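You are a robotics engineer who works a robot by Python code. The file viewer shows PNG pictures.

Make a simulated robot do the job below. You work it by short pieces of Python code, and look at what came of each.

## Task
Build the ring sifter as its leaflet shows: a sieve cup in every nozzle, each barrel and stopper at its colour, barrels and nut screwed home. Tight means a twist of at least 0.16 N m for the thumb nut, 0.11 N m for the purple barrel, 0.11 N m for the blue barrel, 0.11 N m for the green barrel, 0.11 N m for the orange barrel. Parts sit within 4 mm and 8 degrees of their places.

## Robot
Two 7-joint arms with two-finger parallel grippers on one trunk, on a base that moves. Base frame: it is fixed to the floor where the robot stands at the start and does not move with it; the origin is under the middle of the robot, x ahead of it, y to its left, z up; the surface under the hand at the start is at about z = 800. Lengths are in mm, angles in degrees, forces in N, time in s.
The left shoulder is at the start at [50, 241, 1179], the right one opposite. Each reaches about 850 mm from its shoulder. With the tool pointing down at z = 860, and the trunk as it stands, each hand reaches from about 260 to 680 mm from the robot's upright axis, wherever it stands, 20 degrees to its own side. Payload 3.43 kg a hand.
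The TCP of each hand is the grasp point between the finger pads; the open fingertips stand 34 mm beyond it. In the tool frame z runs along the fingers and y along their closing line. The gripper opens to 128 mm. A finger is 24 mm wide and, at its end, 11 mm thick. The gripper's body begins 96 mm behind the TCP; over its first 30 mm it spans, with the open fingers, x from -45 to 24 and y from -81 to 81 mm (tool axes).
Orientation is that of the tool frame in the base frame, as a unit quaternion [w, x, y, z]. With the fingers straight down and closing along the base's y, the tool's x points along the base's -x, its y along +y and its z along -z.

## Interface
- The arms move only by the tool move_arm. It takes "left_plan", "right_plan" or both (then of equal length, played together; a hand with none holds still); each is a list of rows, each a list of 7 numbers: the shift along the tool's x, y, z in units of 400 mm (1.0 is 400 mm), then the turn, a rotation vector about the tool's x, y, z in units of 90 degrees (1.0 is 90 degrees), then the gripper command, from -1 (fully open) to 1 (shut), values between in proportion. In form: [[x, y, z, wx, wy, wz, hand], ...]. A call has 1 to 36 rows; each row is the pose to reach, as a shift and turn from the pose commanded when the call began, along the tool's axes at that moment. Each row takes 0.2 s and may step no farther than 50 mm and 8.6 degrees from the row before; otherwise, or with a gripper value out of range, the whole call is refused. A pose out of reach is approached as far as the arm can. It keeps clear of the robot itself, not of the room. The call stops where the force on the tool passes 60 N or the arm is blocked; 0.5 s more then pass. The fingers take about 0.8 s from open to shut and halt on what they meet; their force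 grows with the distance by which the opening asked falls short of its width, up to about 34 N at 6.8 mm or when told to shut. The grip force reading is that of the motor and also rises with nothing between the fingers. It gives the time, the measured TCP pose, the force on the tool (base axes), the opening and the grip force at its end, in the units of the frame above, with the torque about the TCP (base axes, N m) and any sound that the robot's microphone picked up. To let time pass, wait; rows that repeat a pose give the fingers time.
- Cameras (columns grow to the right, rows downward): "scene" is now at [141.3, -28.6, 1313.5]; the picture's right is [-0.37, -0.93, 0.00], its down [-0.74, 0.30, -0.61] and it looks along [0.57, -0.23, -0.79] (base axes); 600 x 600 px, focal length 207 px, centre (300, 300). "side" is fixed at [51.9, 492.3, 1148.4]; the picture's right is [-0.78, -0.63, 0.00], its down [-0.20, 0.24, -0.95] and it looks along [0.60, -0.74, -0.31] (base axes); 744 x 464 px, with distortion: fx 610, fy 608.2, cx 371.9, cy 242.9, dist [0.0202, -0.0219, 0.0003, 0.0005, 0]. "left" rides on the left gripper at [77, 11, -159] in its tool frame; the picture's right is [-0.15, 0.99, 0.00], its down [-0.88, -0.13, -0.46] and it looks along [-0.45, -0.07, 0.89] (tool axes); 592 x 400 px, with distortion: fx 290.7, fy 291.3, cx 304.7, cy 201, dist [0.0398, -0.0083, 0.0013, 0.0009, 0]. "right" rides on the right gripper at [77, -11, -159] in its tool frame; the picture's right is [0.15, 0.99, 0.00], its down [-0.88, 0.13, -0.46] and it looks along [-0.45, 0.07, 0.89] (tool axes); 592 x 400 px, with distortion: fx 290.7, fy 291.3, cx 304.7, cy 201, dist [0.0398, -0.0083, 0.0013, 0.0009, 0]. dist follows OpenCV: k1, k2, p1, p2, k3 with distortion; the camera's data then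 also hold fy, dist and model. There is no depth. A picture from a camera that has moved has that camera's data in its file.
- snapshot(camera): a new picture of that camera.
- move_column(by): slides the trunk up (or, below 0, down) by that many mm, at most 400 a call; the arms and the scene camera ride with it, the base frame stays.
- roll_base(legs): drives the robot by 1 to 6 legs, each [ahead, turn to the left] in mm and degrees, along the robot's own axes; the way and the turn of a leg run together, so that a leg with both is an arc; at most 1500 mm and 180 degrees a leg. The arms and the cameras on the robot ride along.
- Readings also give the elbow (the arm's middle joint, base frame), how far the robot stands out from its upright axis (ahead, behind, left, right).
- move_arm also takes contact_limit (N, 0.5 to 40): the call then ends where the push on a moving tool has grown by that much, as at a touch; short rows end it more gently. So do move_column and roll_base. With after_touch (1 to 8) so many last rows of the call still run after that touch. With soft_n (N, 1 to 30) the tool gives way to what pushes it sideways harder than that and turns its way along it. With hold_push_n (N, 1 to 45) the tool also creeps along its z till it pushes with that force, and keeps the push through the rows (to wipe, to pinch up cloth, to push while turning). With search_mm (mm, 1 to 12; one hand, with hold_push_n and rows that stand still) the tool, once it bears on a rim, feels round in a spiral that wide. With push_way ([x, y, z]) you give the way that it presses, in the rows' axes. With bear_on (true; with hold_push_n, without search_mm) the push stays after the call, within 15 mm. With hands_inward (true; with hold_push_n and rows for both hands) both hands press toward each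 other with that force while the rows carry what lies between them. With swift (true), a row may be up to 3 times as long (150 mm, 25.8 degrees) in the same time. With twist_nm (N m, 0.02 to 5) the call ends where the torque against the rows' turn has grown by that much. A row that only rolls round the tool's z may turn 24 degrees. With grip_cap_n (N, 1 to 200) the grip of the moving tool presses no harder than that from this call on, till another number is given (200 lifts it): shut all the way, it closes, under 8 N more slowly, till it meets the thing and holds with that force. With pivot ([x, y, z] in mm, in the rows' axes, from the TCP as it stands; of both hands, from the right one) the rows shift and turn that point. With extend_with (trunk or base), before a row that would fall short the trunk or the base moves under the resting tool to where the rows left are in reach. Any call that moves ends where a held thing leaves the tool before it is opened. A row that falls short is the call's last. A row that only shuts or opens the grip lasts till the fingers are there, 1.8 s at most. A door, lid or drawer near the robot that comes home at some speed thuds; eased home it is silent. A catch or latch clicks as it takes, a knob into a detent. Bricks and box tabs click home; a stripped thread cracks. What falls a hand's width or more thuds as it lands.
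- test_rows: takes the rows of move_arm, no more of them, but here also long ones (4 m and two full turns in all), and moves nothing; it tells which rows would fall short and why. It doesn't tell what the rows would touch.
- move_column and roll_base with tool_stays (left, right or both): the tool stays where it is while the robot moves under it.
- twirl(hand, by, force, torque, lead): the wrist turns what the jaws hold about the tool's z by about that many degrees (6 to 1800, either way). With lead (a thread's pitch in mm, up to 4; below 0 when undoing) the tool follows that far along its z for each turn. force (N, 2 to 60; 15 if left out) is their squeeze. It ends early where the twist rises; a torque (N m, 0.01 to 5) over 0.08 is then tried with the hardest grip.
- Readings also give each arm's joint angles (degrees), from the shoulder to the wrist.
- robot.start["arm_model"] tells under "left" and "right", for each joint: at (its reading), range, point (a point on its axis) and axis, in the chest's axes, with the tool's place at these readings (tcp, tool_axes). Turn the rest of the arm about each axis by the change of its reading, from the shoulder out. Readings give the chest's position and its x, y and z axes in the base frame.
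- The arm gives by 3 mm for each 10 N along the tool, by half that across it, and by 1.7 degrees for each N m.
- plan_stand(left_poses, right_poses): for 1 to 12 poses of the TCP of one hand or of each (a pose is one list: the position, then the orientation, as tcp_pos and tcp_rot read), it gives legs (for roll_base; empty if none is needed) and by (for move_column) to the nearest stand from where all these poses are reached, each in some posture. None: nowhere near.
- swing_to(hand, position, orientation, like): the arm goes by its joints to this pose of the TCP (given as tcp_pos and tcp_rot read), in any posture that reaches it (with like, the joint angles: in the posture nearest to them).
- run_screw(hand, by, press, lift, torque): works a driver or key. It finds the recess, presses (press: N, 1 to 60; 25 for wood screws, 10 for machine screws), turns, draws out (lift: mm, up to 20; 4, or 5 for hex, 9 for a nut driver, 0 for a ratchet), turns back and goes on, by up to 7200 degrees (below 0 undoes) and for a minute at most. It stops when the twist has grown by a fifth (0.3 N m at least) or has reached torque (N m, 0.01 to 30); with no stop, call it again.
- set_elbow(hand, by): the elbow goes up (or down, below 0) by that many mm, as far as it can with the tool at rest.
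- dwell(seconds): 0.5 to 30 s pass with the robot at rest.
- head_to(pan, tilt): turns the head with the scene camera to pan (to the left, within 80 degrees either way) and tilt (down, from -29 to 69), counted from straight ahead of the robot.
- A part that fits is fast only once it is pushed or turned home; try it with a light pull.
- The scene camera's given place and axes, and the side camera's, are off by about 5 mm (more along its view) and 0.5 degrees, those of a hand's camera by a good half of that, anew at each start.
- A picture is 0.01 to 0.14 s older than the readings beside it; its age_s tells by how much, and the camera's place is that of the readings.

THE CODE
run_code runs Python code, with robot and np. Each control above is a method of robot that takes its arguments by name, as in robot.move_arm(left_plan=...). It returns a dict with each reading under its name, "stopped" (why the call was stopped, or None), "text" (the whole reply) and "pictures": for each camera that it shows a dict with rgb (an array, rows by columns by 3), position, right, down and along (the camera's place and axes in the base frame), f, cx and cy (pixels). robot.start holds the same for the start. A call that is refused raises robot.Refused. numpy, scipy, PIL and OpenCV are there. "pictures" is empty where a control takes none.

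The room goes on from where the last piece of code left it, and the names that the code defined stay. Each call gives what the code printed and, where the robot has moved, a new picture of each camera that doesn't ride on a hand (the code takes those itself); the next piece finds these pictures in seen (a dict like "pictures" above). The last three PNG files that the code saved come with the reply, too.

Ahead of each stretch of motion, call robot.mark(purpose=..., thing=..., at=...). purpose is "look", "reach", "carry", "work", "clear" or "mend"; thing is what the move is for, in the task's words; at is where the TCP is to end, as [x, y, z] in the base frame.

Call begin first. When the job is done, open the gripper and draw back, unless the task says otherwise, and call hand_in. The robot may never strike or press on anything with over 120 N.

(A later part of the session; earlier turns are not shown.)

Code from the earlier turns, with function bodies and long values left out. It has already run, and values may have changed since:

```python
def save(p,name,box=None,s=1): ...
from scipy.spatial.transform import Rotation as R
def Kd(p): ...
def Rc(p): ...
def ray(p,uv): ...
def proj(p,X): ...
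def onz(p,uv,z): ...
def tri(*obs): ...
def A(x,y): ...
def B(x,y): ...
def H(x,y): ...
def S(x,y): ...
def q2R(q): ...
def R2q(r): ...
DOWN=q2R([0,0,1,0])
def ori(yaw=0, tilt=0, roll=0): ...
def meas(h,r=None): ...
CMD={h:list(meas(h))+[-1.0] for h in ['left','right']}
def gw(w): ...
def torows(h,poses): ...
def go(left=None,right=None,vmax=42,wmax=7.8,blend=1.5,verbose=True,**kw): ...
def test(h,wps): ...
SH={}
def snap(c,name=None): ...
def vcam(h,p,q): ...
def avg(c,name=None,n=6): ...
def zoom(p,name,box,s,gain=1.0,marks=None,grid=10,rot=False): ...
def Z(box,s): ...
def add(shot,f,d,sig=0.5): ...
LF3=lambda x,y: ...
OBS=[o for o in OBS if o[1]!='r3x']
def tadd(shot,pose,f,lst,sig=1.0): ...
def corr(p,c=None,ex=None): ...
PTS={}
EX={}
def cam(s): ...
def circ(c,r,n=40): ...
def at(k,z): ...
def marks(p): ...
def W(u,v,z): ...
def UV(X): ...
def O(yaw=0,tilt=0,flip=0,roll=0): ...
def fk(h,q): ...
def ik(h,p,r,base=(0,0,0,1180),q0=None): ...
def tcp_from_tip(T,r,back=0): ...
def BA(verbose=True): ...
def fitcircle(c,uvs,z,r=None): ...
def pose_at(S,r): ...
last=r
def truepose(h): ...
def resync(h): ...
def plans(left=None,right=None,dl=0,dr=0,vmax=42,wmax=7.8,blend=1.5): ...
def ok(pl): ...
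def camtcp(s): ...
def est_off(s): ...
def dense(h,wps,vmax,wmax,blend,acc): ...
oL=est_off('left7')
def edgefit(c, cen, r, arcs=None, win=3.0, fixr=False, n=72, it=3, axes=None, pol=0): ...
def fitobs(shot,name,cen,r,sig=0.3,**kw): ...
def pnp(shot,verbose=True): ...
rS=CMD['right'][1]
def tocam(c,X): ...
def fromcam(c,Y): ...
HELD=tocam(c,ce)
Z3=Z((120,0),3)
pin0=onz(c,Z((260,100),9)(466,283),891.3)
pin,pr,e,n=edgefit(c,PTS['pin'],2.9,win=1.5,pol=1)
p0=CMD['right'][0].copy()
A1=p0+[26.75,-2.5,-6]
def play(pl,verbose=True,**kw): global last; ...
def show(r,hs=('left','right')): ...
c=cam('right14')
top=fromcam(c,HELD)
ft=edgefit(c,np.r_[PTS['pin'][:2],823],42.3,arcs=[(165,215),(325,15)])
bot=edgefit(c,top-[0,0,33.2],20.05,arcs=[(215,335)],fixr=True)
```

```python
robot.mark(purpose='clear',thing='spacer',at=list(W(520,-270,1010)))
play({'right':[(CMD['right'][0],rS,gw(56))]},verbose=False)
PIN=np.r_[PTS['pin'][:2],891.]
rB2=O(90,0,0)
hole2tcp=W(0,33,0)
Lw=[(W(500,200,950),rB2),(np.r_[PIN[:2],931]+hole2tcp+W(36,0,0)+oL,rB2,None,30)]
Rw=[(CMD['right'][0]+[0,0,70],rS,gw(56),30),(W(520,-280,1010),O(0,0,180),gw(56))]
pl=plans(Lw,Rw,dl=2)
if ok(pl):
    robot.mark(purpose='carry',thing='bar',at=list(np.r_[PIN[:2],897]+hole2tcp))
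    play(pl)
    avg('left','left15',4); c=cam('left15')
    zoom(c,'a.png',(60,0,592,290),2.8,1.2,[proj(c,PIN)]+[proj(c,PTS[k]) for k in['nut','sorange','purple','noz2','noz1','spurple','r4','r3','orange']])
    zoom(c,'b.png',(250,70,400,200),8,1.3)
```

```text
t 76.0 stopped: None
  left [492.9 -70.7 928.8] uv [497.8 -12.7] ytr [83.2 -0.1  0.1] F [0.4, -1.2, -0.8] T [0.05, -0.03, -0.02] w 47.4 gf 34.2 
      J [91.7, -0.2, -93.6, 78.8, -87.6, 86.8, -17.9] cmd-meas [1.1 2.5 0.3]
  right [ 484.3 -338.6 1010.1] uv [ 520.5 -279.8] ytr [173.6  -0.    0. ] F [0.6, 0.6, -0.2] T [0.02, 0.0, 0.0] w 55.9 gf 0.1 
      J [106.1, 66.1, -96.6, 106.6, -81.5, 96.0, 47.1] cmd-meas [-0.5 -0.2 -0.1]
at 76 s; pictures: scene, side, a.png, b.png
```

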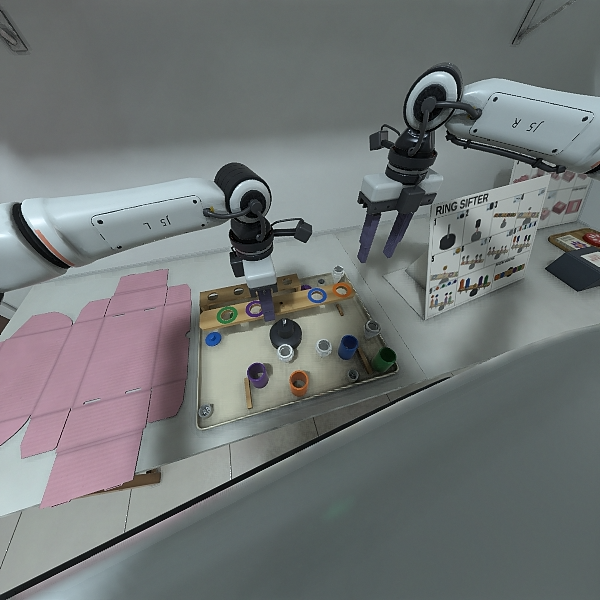

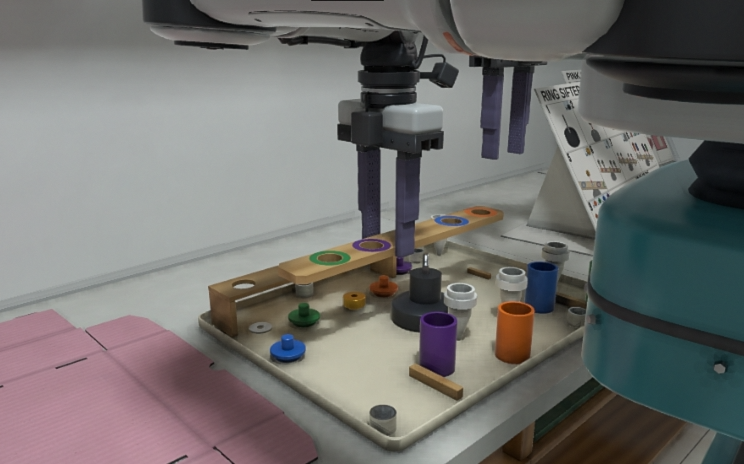

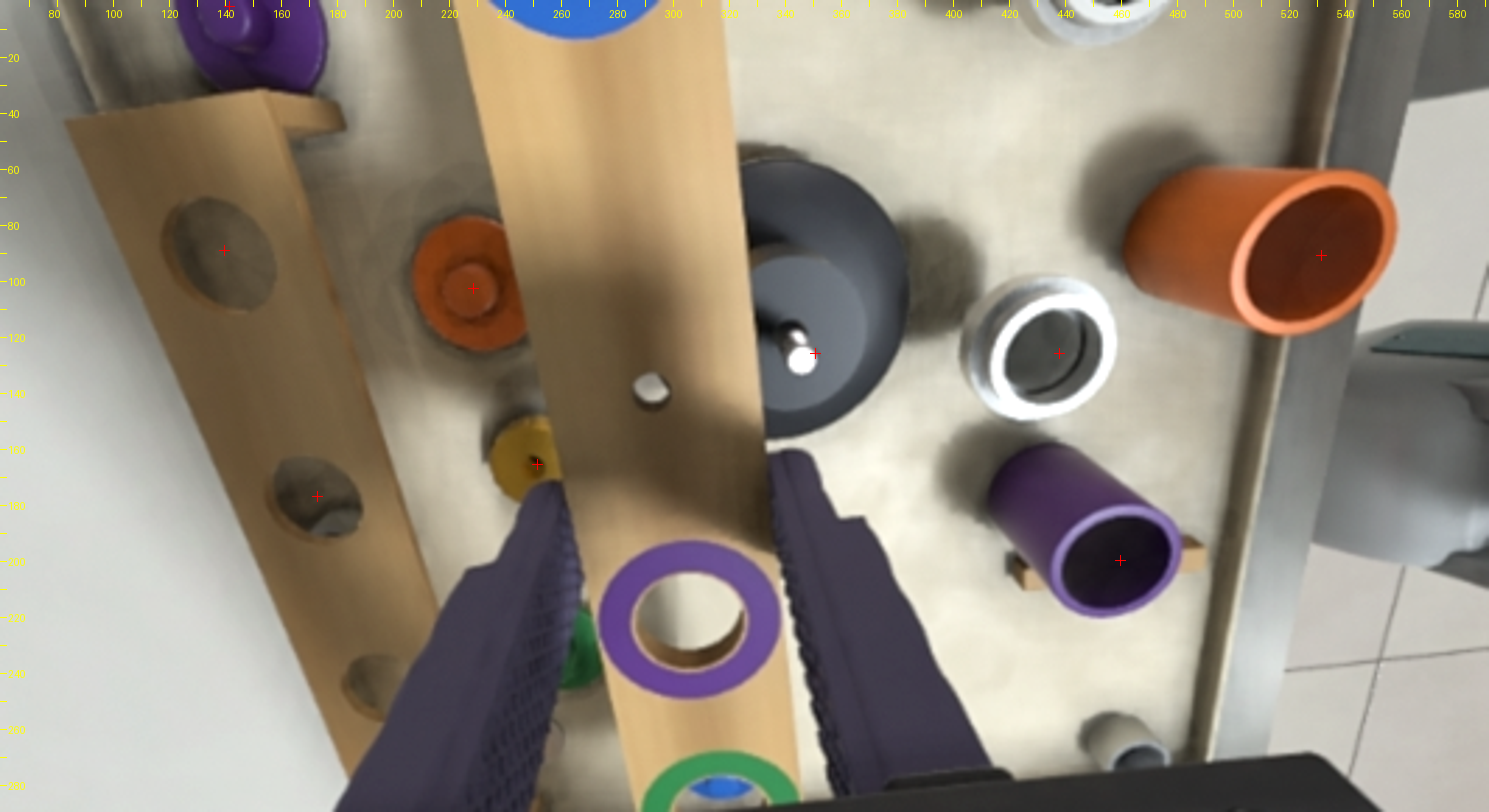

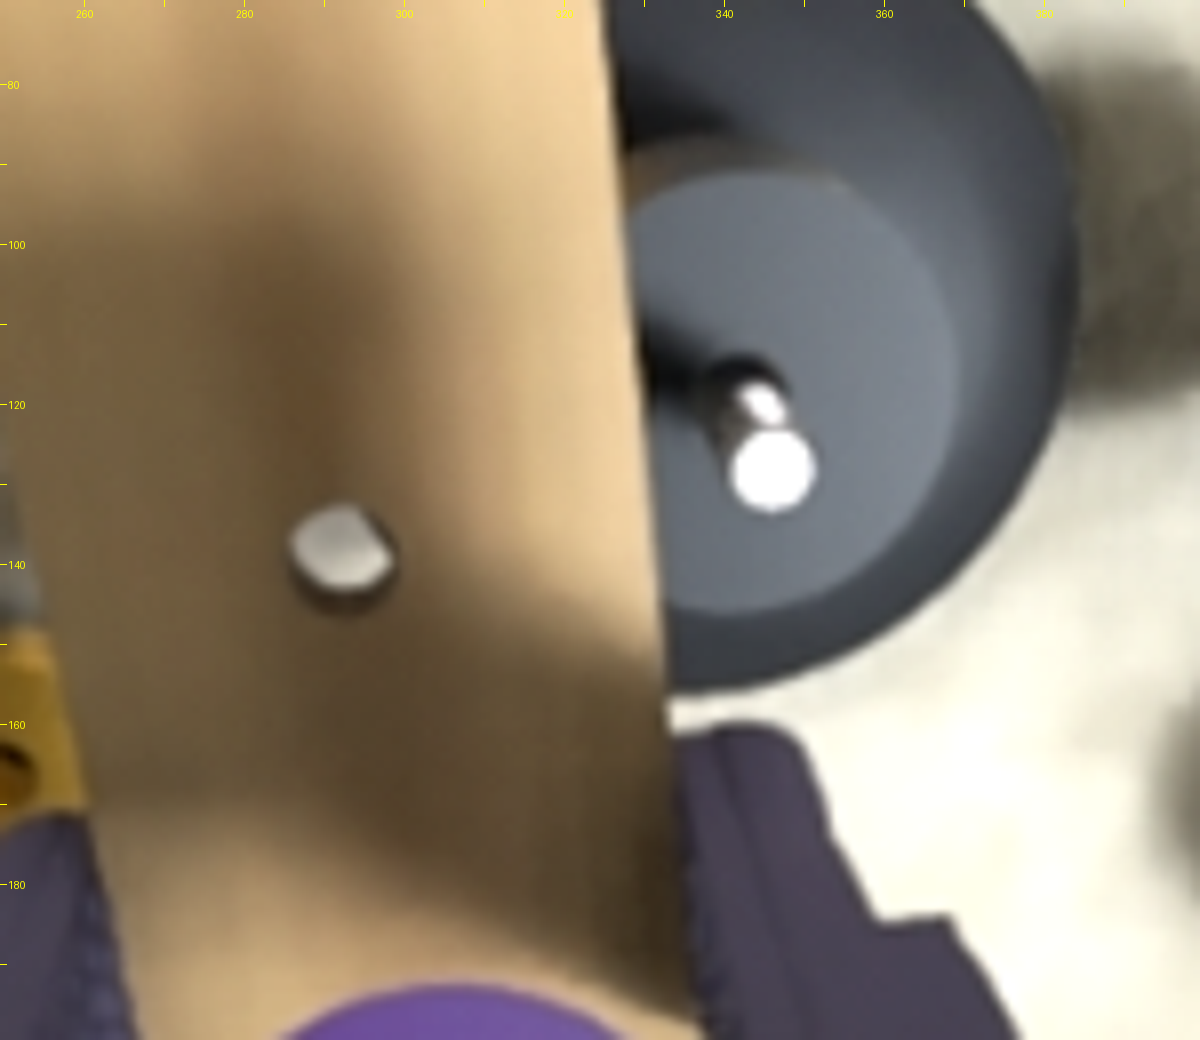

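```python
OBS[:]=[o for o in OBS if not(o[0]=='right13' and o[1] in('purple','orange','blue','pin'))]
add('right13',Z3,dict(purple=(234,598,.8),orange=(475,756,.8),blue=(911,719,.8)))
Z28=Z((60,0),2.8)
add('left15',Z28,dict(r4=(219,254),r3=(315,500),sorange=(469,290),nut=(537,467,.8),noz1=(1045,357),purple=(1116,561,.7),orange=(1314,252,.8)))
add('left8',Z((150,40),3.5),dict(sorange=(137,567),barhole=(500,351),bp=(548,634)))
BA(False); print(EX['left15'],EX['left8'])
c8=cam('left8'); h,rr,e,n=edgefit(c8,PTS['barhole'],4.4,arcs=[(150,30)]); print('hole',h,rr,e,edgefit(c8,PTS['bp'],22))
HB=tocam(c8,h)
c=cam('left15'); hole=fromcam(c,HB); print(hole,proj(c,hole))
pin,pr,e,n=edgefit(c,onz(c,Z((250,70),8)(772,468),891),3,win=1.5); print(pin,pr,e,UV(pin))
sp=edgefit(c,np.r_[pin[:2],865.2],20.05,arcs=[(320,100)]); print(sp)
d=0.5*(pin+sp[0])-hole; print(d)
p0=CMD['left'][0].copy()
r=go(left=[(p0+[d[0],d[1],-1.0],rB2)],vmax=14,blend=1)
avg('left','left16',4); c=cam('left16')
zoom(c,'b.png',(230,60,360,190),9,1.5,[proj(c,circ(fromcam(c,HB),4.4,16)),proj(c,np.r_[fromcam(c,HB)[:2],fromcam(c,HB)[2]+(891-hole[2])+1])])
```

```text
[ 0.6  0.3 -0.5  0.   0.  -0.1] [ 1.4 -1.5 -0.5 -0.  -0.  -0. ]
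hole [ 465.2 -139.3  818.7] 4.262373936909965 0.05186512411204141 (array([477.7, -80. , 816.8]), np.float64(23.3582216805124), 0.12657476942558624, 69)
[ 488.6 -102.   906.5] [[292.4 140.1]]
[453.4 -96.5 891. ] 3.107486606051196 0.04365955615835168 [461.6 -42.9 891. ]
(array([453. , -96.9, 865.2]), np.float64(20.200124474108804), 0.008205998290172545, 28)
[-35.4   5.3 -28.4]
t 77.0 stopped: None
  left [457.3 -63.5 929.9] uv [461.6  -9.7] ytr [83.2 -0.1 -0.1] F [-0.2, 0.6, -0.5] T [0.0, 0.0, 0.01] w 47.4 gf 33.7 
      J [92.1, 2.3, -93.6, 88.3, -87.9, 86.5, -10.9] cmd-meas [ 1.3  0.6 -1.8]
at 77 s; pictures: scene, side, b.png
```

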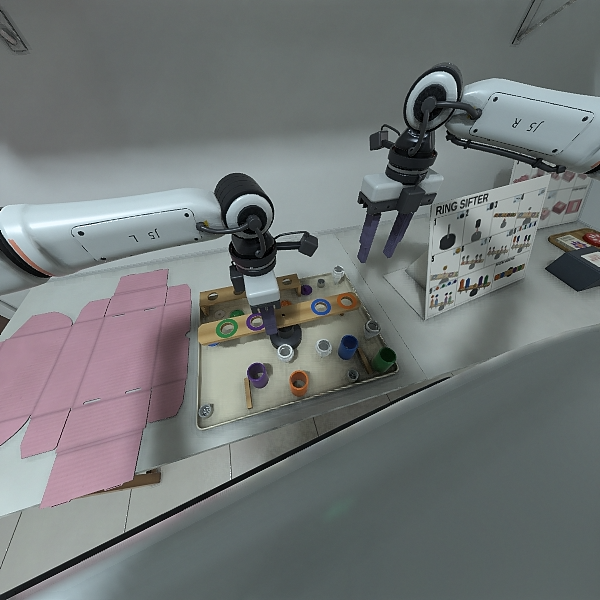

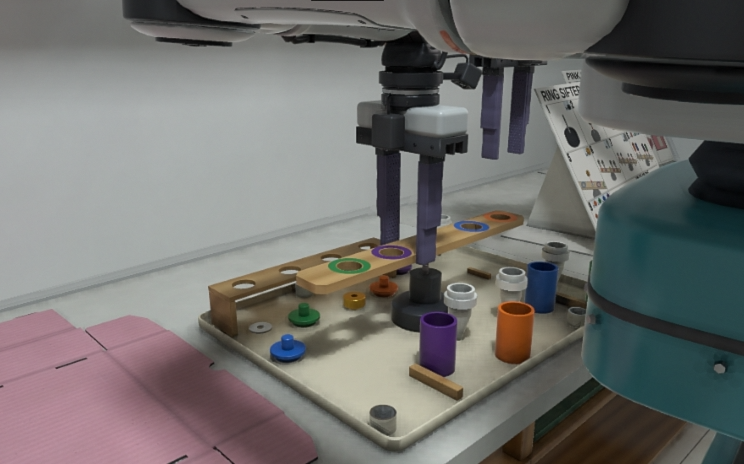

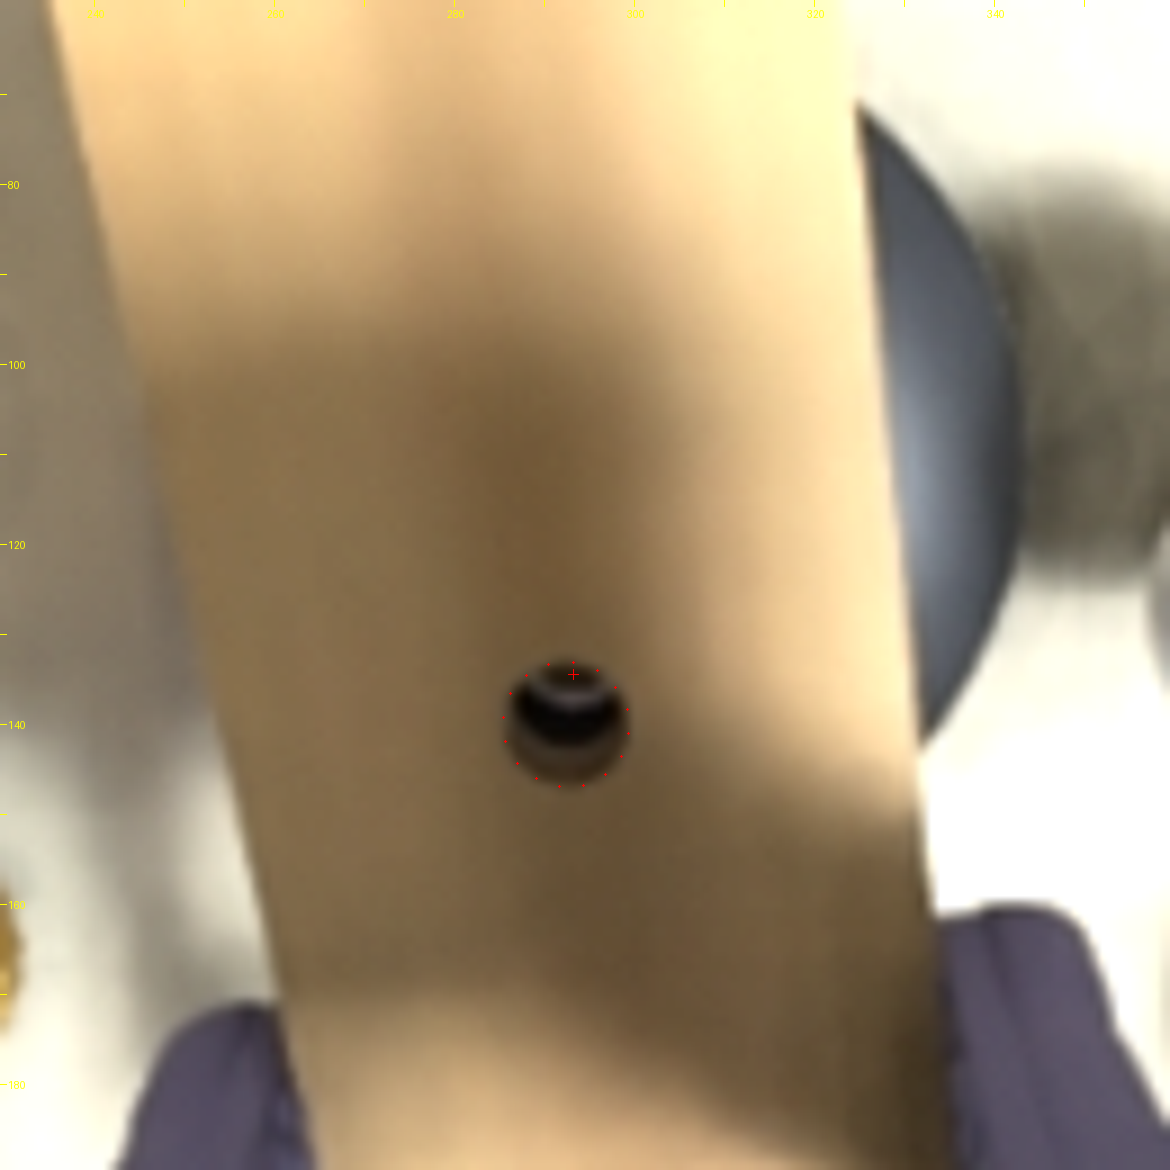

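```python
c=cam('left16'); hole=fromcam(c,HB)
zp=hole[2]-14.5
a=onz(c,Z((230,60),9)(568,690),zp); print('flat edge',a-hole, tocam(c,a))
cpin=a+3.05*W(0,-1,0); d=cpin-hole; print('d',d,UV(d))
c15=cam('left15'); f15=edgefit(c15,np.r_[pin[:2],823],42.3,arcs=[(320,40)],fixr=True); print(f15[0]-pin)
f16=edgefit(c,np.r_[hole[:2],zp-68],42.3,arcs=[(320,40)],fixr=True); print(UV(f16[0]-(f15[0]-pin)-hole))
d2=f16[0]-(f15[0]-pin)-hole
dd=0.5*(d+d2); dd[2]=0; print(dd)
p0=CMD['left'][0]+dd
r=go(left=[(p0+[0,0,-2],rB2),(p0+[0,0,-34],rB2)],vmax=3.5,blend=1,contact_limit=5)
avg('left','left17',3); zoom(SH['left17'],'b.png',(230,60,360,190),7,1.5)
```

```text
flat edge [  0.7   1.  -14.5] [ -8.2 -43.7 196.5]
d [  0.4  -2.  -14.5] [  0.6  -1.9 -14.5]
[  0.4   0.  -68. ]
[  0.   -1.3 -14.5]
[ 0.1 -1.7  0. ]
t 79.2 stopped: stopped in row 9 (left hand): the force on the tool changed by as much as was asked; the commanded pose now lies on the row's line, as far along as the tool got
  left [455.8 -65.1 911.1] uv [460.3 -11.5] ytr [83.2 -0.1  0.1] F [-0.1, 1.0, 1.4] T [-0.02, 0.02, -0.03] w 47.4 gf 33.3 
      J [90.2, 2.0, -95.1, 87.9, -89.6, 84.8, -10.9] cmd-meas [ 2.9  0.6 -0. ]
at 79 s; pictures: scene, side, b.png
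```

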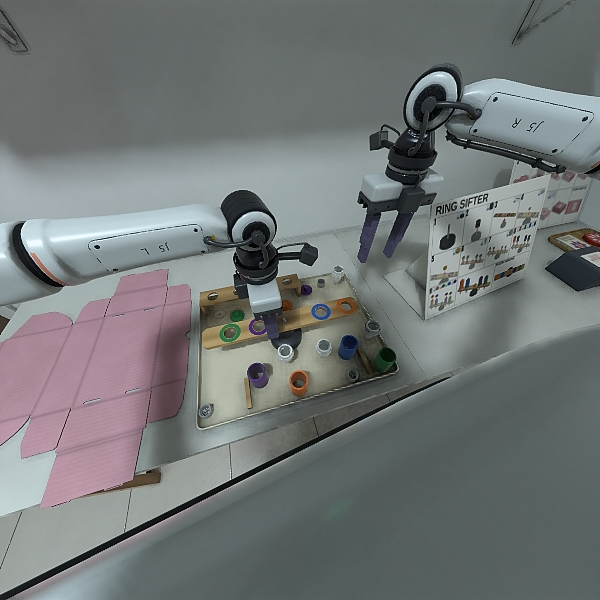

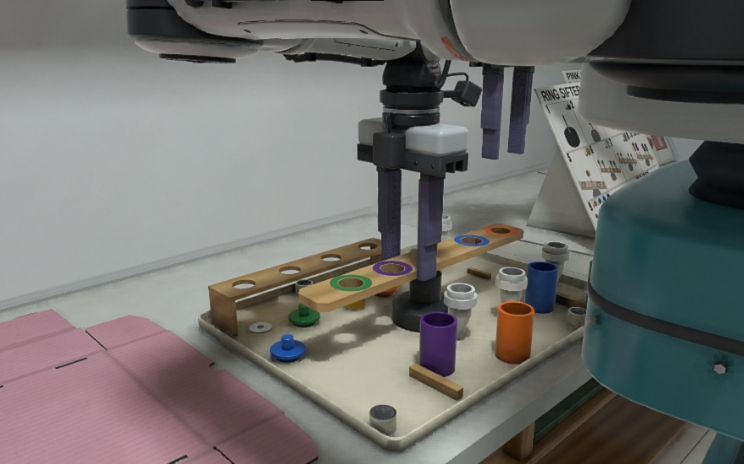

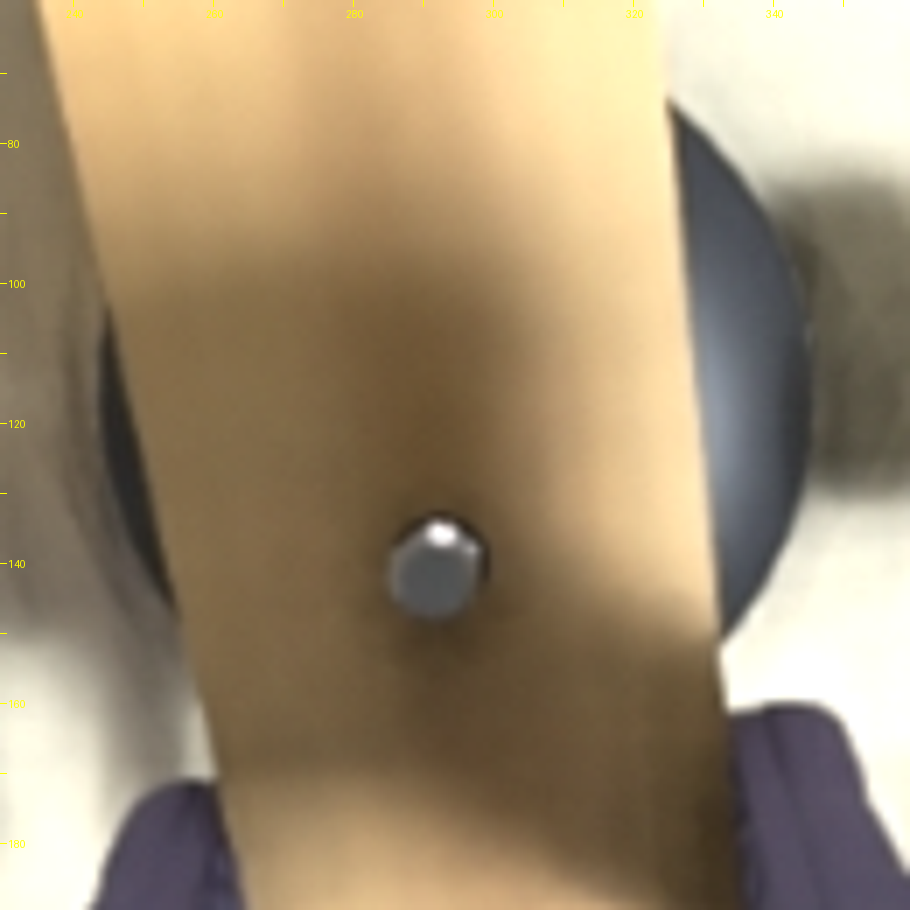

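```python
r=go(left=[(CMD['left'][0]+[0,0,-19],rB2)],vmax=3.5,blend=1,contact_limit=8)
avg('left','left17',3); zoom(SH['left17'],'b.png',(200,40,390,220),6,1.5)
```

```text
t 80.4 stopped: stopped in row 3 (left hand): the force on the tool changed by as much as was asked; the commanded pose now lies on the row's line, as far along as the tool got
  left [455.8 -65.  911. ] uv [460.3 -11.4] ytr [83.2 -0.2 -0.1] F [0.3, 0.0, 0.0] T [0.0, 0.02, 0.01] w 47.4 gf 33.6 
      J [90.1, 2.2, -95.1, 88.2, -89.7, 84.6, -10.8] cmd-meas [ 2.9  0.5 -0. ]
at 80 s; pictures: scene, side, b.png
```

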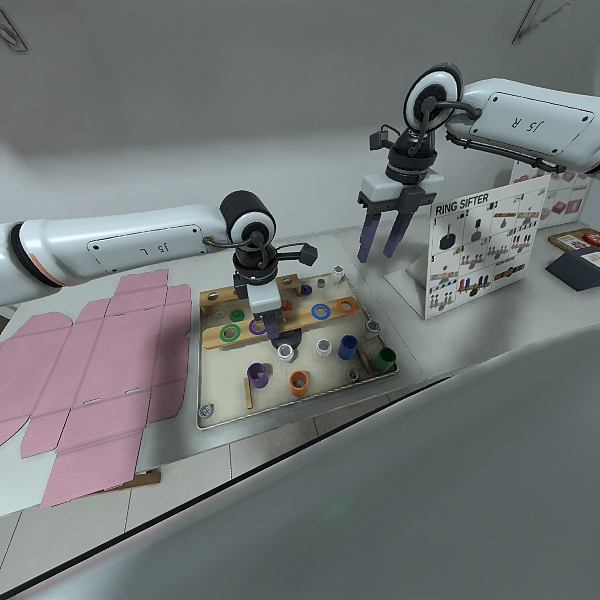

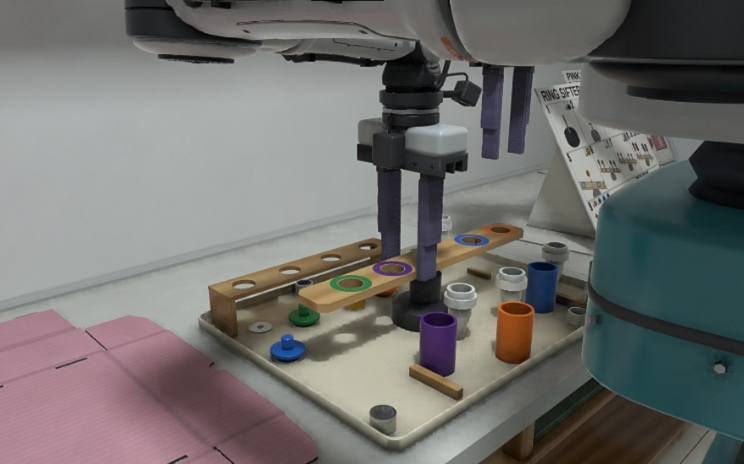

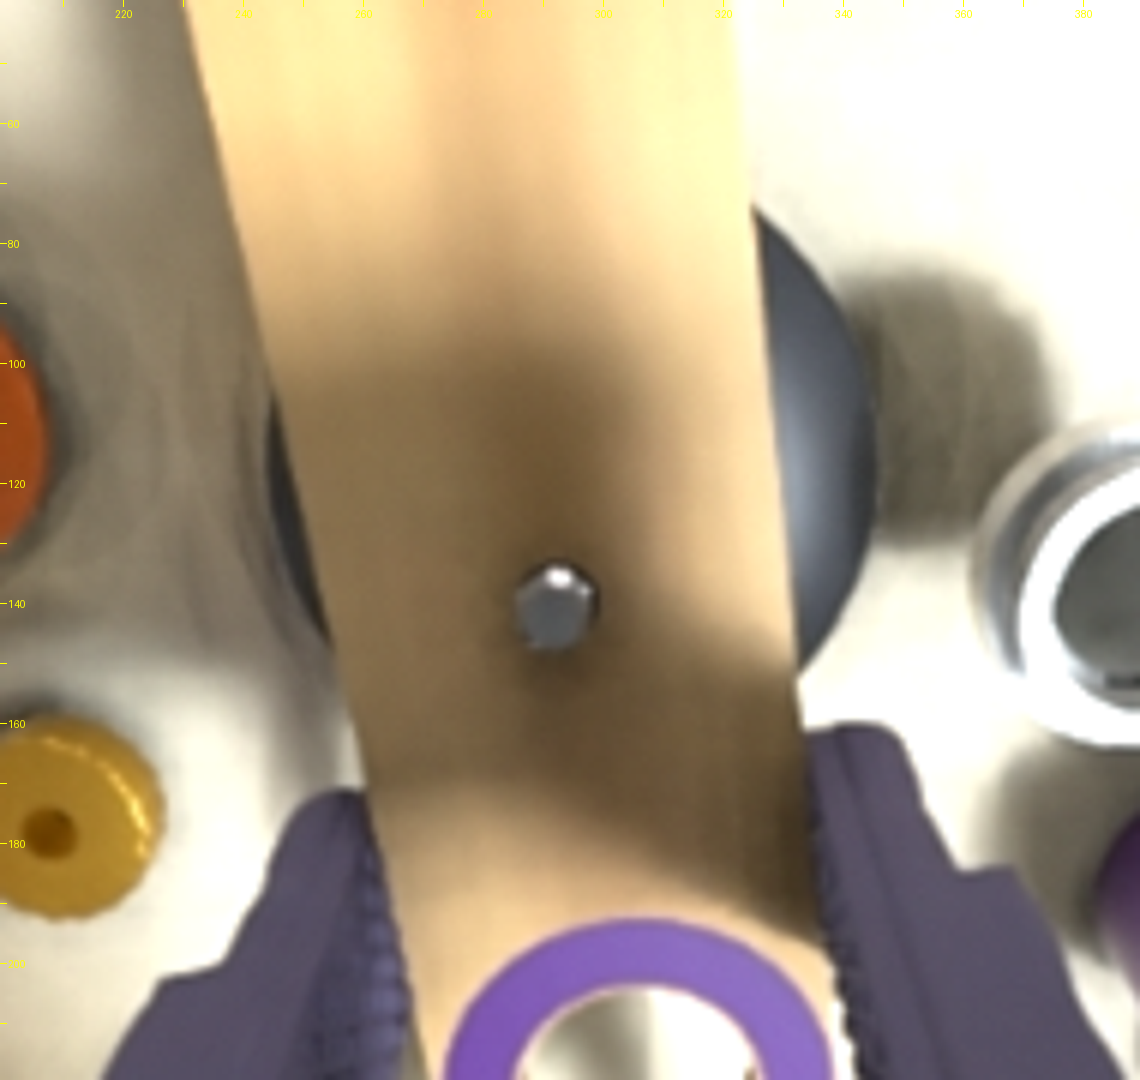

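```python
c=cam('left17'); hole=fromcam(c,HB)
zp=hole[2]+3.2
f=edgefit(c,np.r_[hole[:2],zp-68],42.3,arcs=[(325,25),(175,200)],fixr=True); print('rim',np.round(UV(f[0]-hole),2).tolist(),f[2:])
a=onz(c,Z((200,40),6)(551,617),zp); print('tip',np.round(UV(a-hole),2).tolist())
dd=W(0.55,0.45,0)
p0=CMD['left'][0]+dd
r=go(left=[(p0+[0,0,0.5],rB2,None,1),(p0+[0,0,-19],rB2)],vmax=3.5,blend=1,contact_limit=8)
avg('left','left18',3); zoom(SH['left18'],'b.png',(200,40,390,220),6,1.5)
```

```text
rim [1.04, 2.0, -64.8] (0.21079514064981061, 15)
tip [0.64, 0.46, 3.2]
t 81.8 stopped: stopped in row 4 (left hand): the force on the tool changed by as much as was asked; the commanded pose now lies on the row's line, as far along as the tool got
  left [456.1 -65.  910.2] uv [460.6 -11.3] ytr [83.1 -0.5 -0. ] F [0.5, 0.2, 0.0] T [0.0, -0.01, 0.0] w 47.4 gf 33.9 
      J [90.0, 2.3, -95.1, 88.1, -89.7, 84.5, -11.1] cmd-meas [2.6 0.5 0.8]
at 82 s; pictures: scene, side, b.png
```

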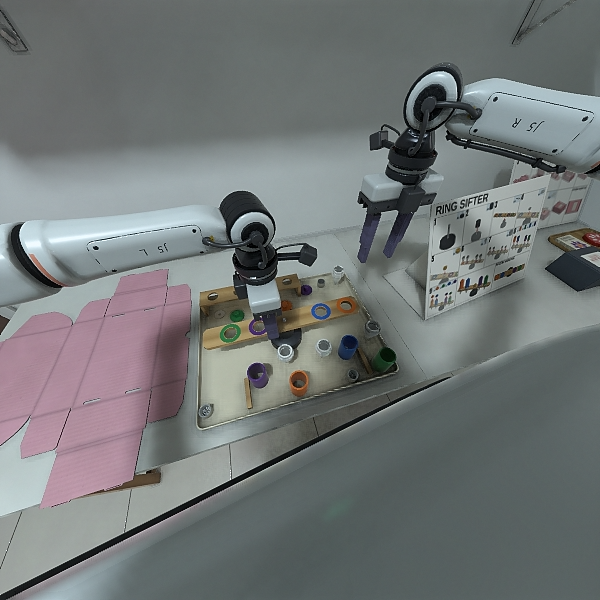

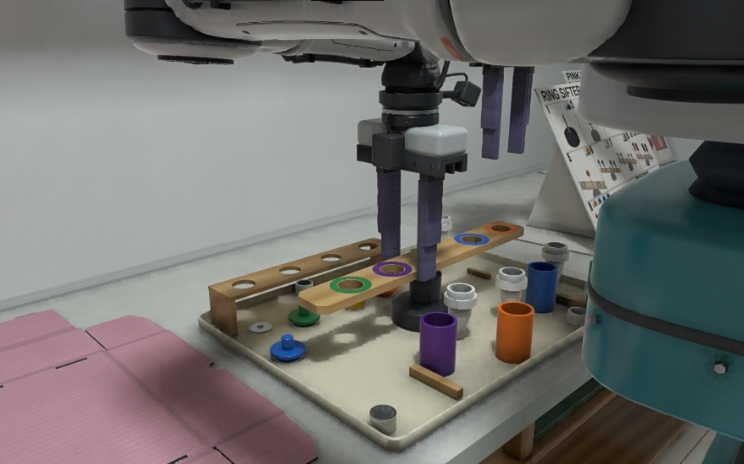

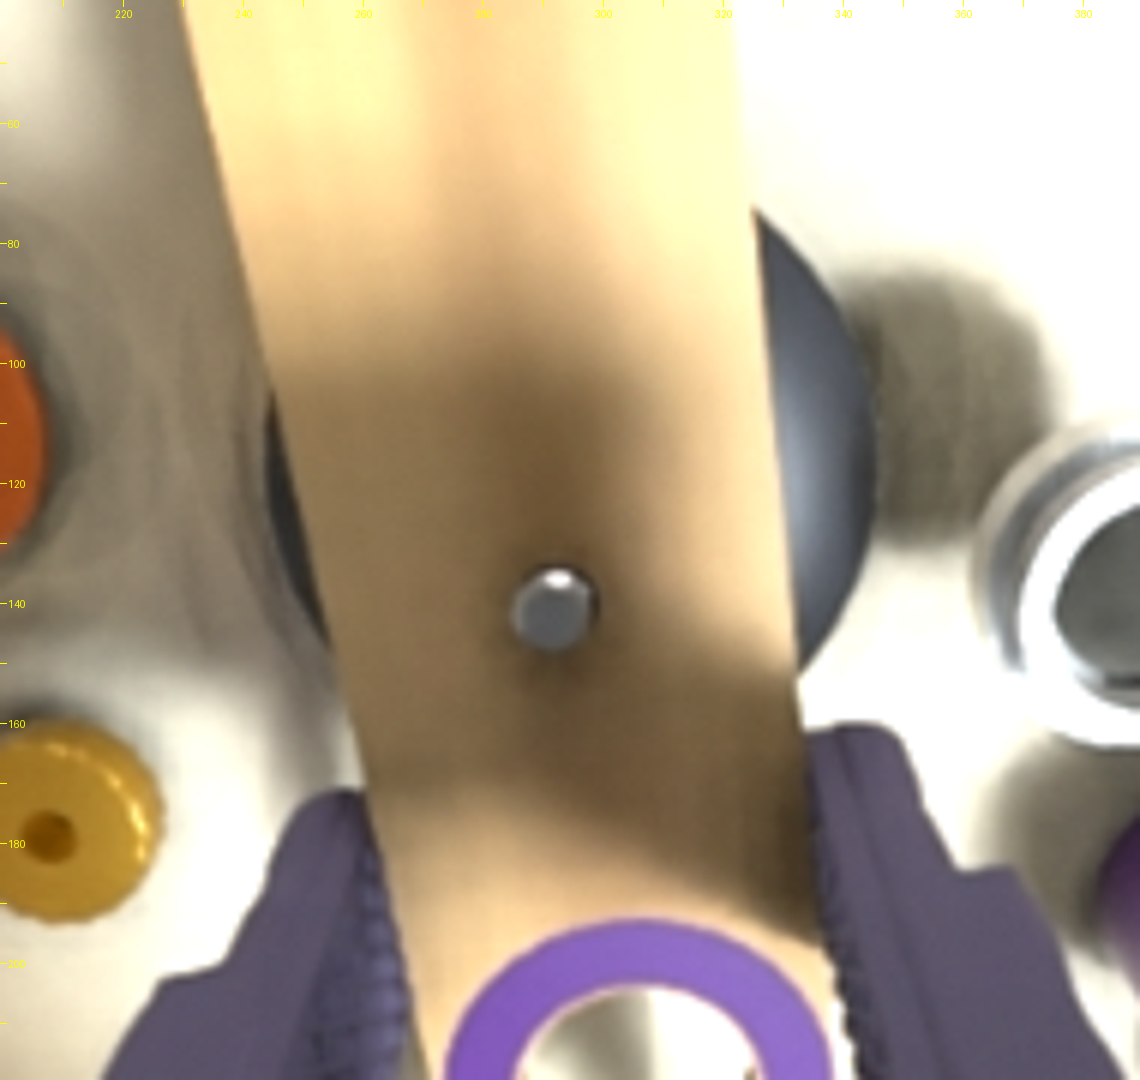

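```python
robot.mark(purpose='work',thing='bar',at=list(CMD['left'][0]+[0,0,-13]))
p0=CMD['left'][0].copy()
r=play({'left':[(p0,rB2,1.0)]*3},hold_push_n=6,search_mm=2)
avg('left','left18',3); zoom(SH['left18'],'b.png',(200,40,390,220),6,1.5)
```

```text
t 87.3 stopped: stopped in row 3 (left hand): it sank and bears again, or is held from two sides; the commanded pose is now the measured one
  left [457.3 -63.  898.6] uv [461.5  -9.2] ytr [83.7 -1.3 -0.6] F [0.5, -0.2, 0.4] T [0.01, -0.02, 0.01] w 47.4 gf 33.7 
      J [88.9, 3.1, -95.9, 89.2, -91.4, 82.7, -10.1] cmd-meas [0. 0. 0.]
  > the left tool went since the first touch: [-0.5, 1.4, -12.1]
at 87 s; pictures: scene, side, b.png
```

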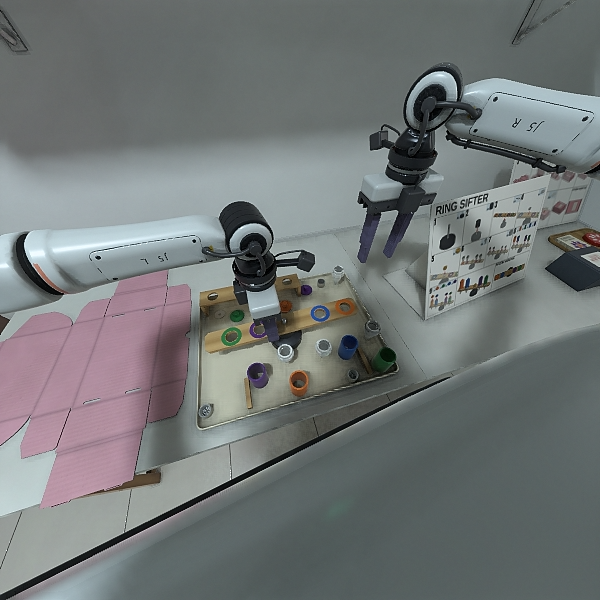

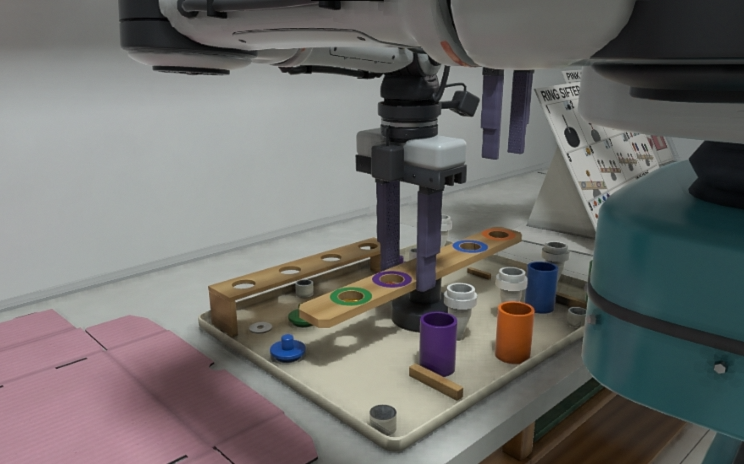

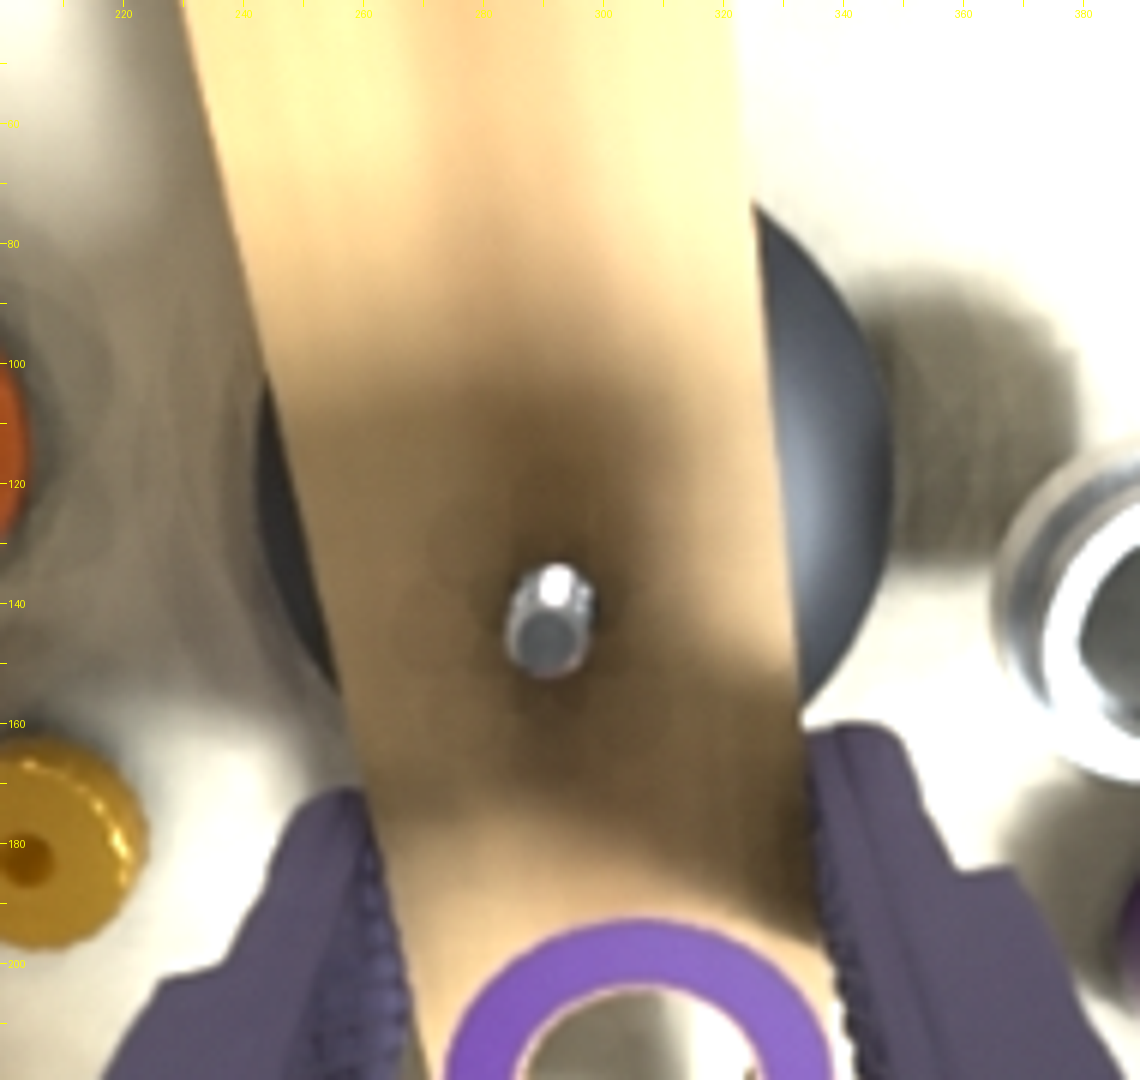

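```python
robot.mark(purpose='clear',thing='bar',at=list(CMD['left'][0]+[0,0,45]))
play({'left':[(CMD['left'][0],CMD['left'][1],gw(66))]},verbose=False)
rW=O(0,0,0)
Lw=[(CMD['left'][0]+[0,0,45],rB2,gw(66),25),(W(520,70,945),O(45,0,0),1.0),(W(562,122.7,905),rW,1.0),(W(565,122.7,865),rW,1.0,18)]
pl=plans(Lw,None)
if ok(pl):
    robot.mark(purpose='reach',thing='washer',at=list(W(567,122.7,840)))
    play(pl)
    avg('left','left19',4); c=cam('left19')
    zoom(c,'a.png',(100,0,480,290),3.5,1.2,[proj(c,circ(PTS['washer'],14))]+[proj(c,PTS[k]) for k in['nut','sgreen','sblue','r1','r2','r3']])
    s=corr(avg('side','side19',3)); zoom(s,'b.png',(220,180,560,380),4.5,1.3)
```

```text
t 91.9 stopped: None
  left [574.8  56.9 862.8] uv [564.2 123.6] ytr [-6.5 -0.3 -0. ] F [0.6, 0.3, -0.3] T [0.0, 0.03, 0.0] w 0.0 gf 26.5 
      J [84.7, 14.8, -95.6, 73.9, -93.0, 82.2, -127.1] cmd-meas [ 0.7 -1.   2.2]
at 92 s; pictures: scene, side, a.png, b.png
```

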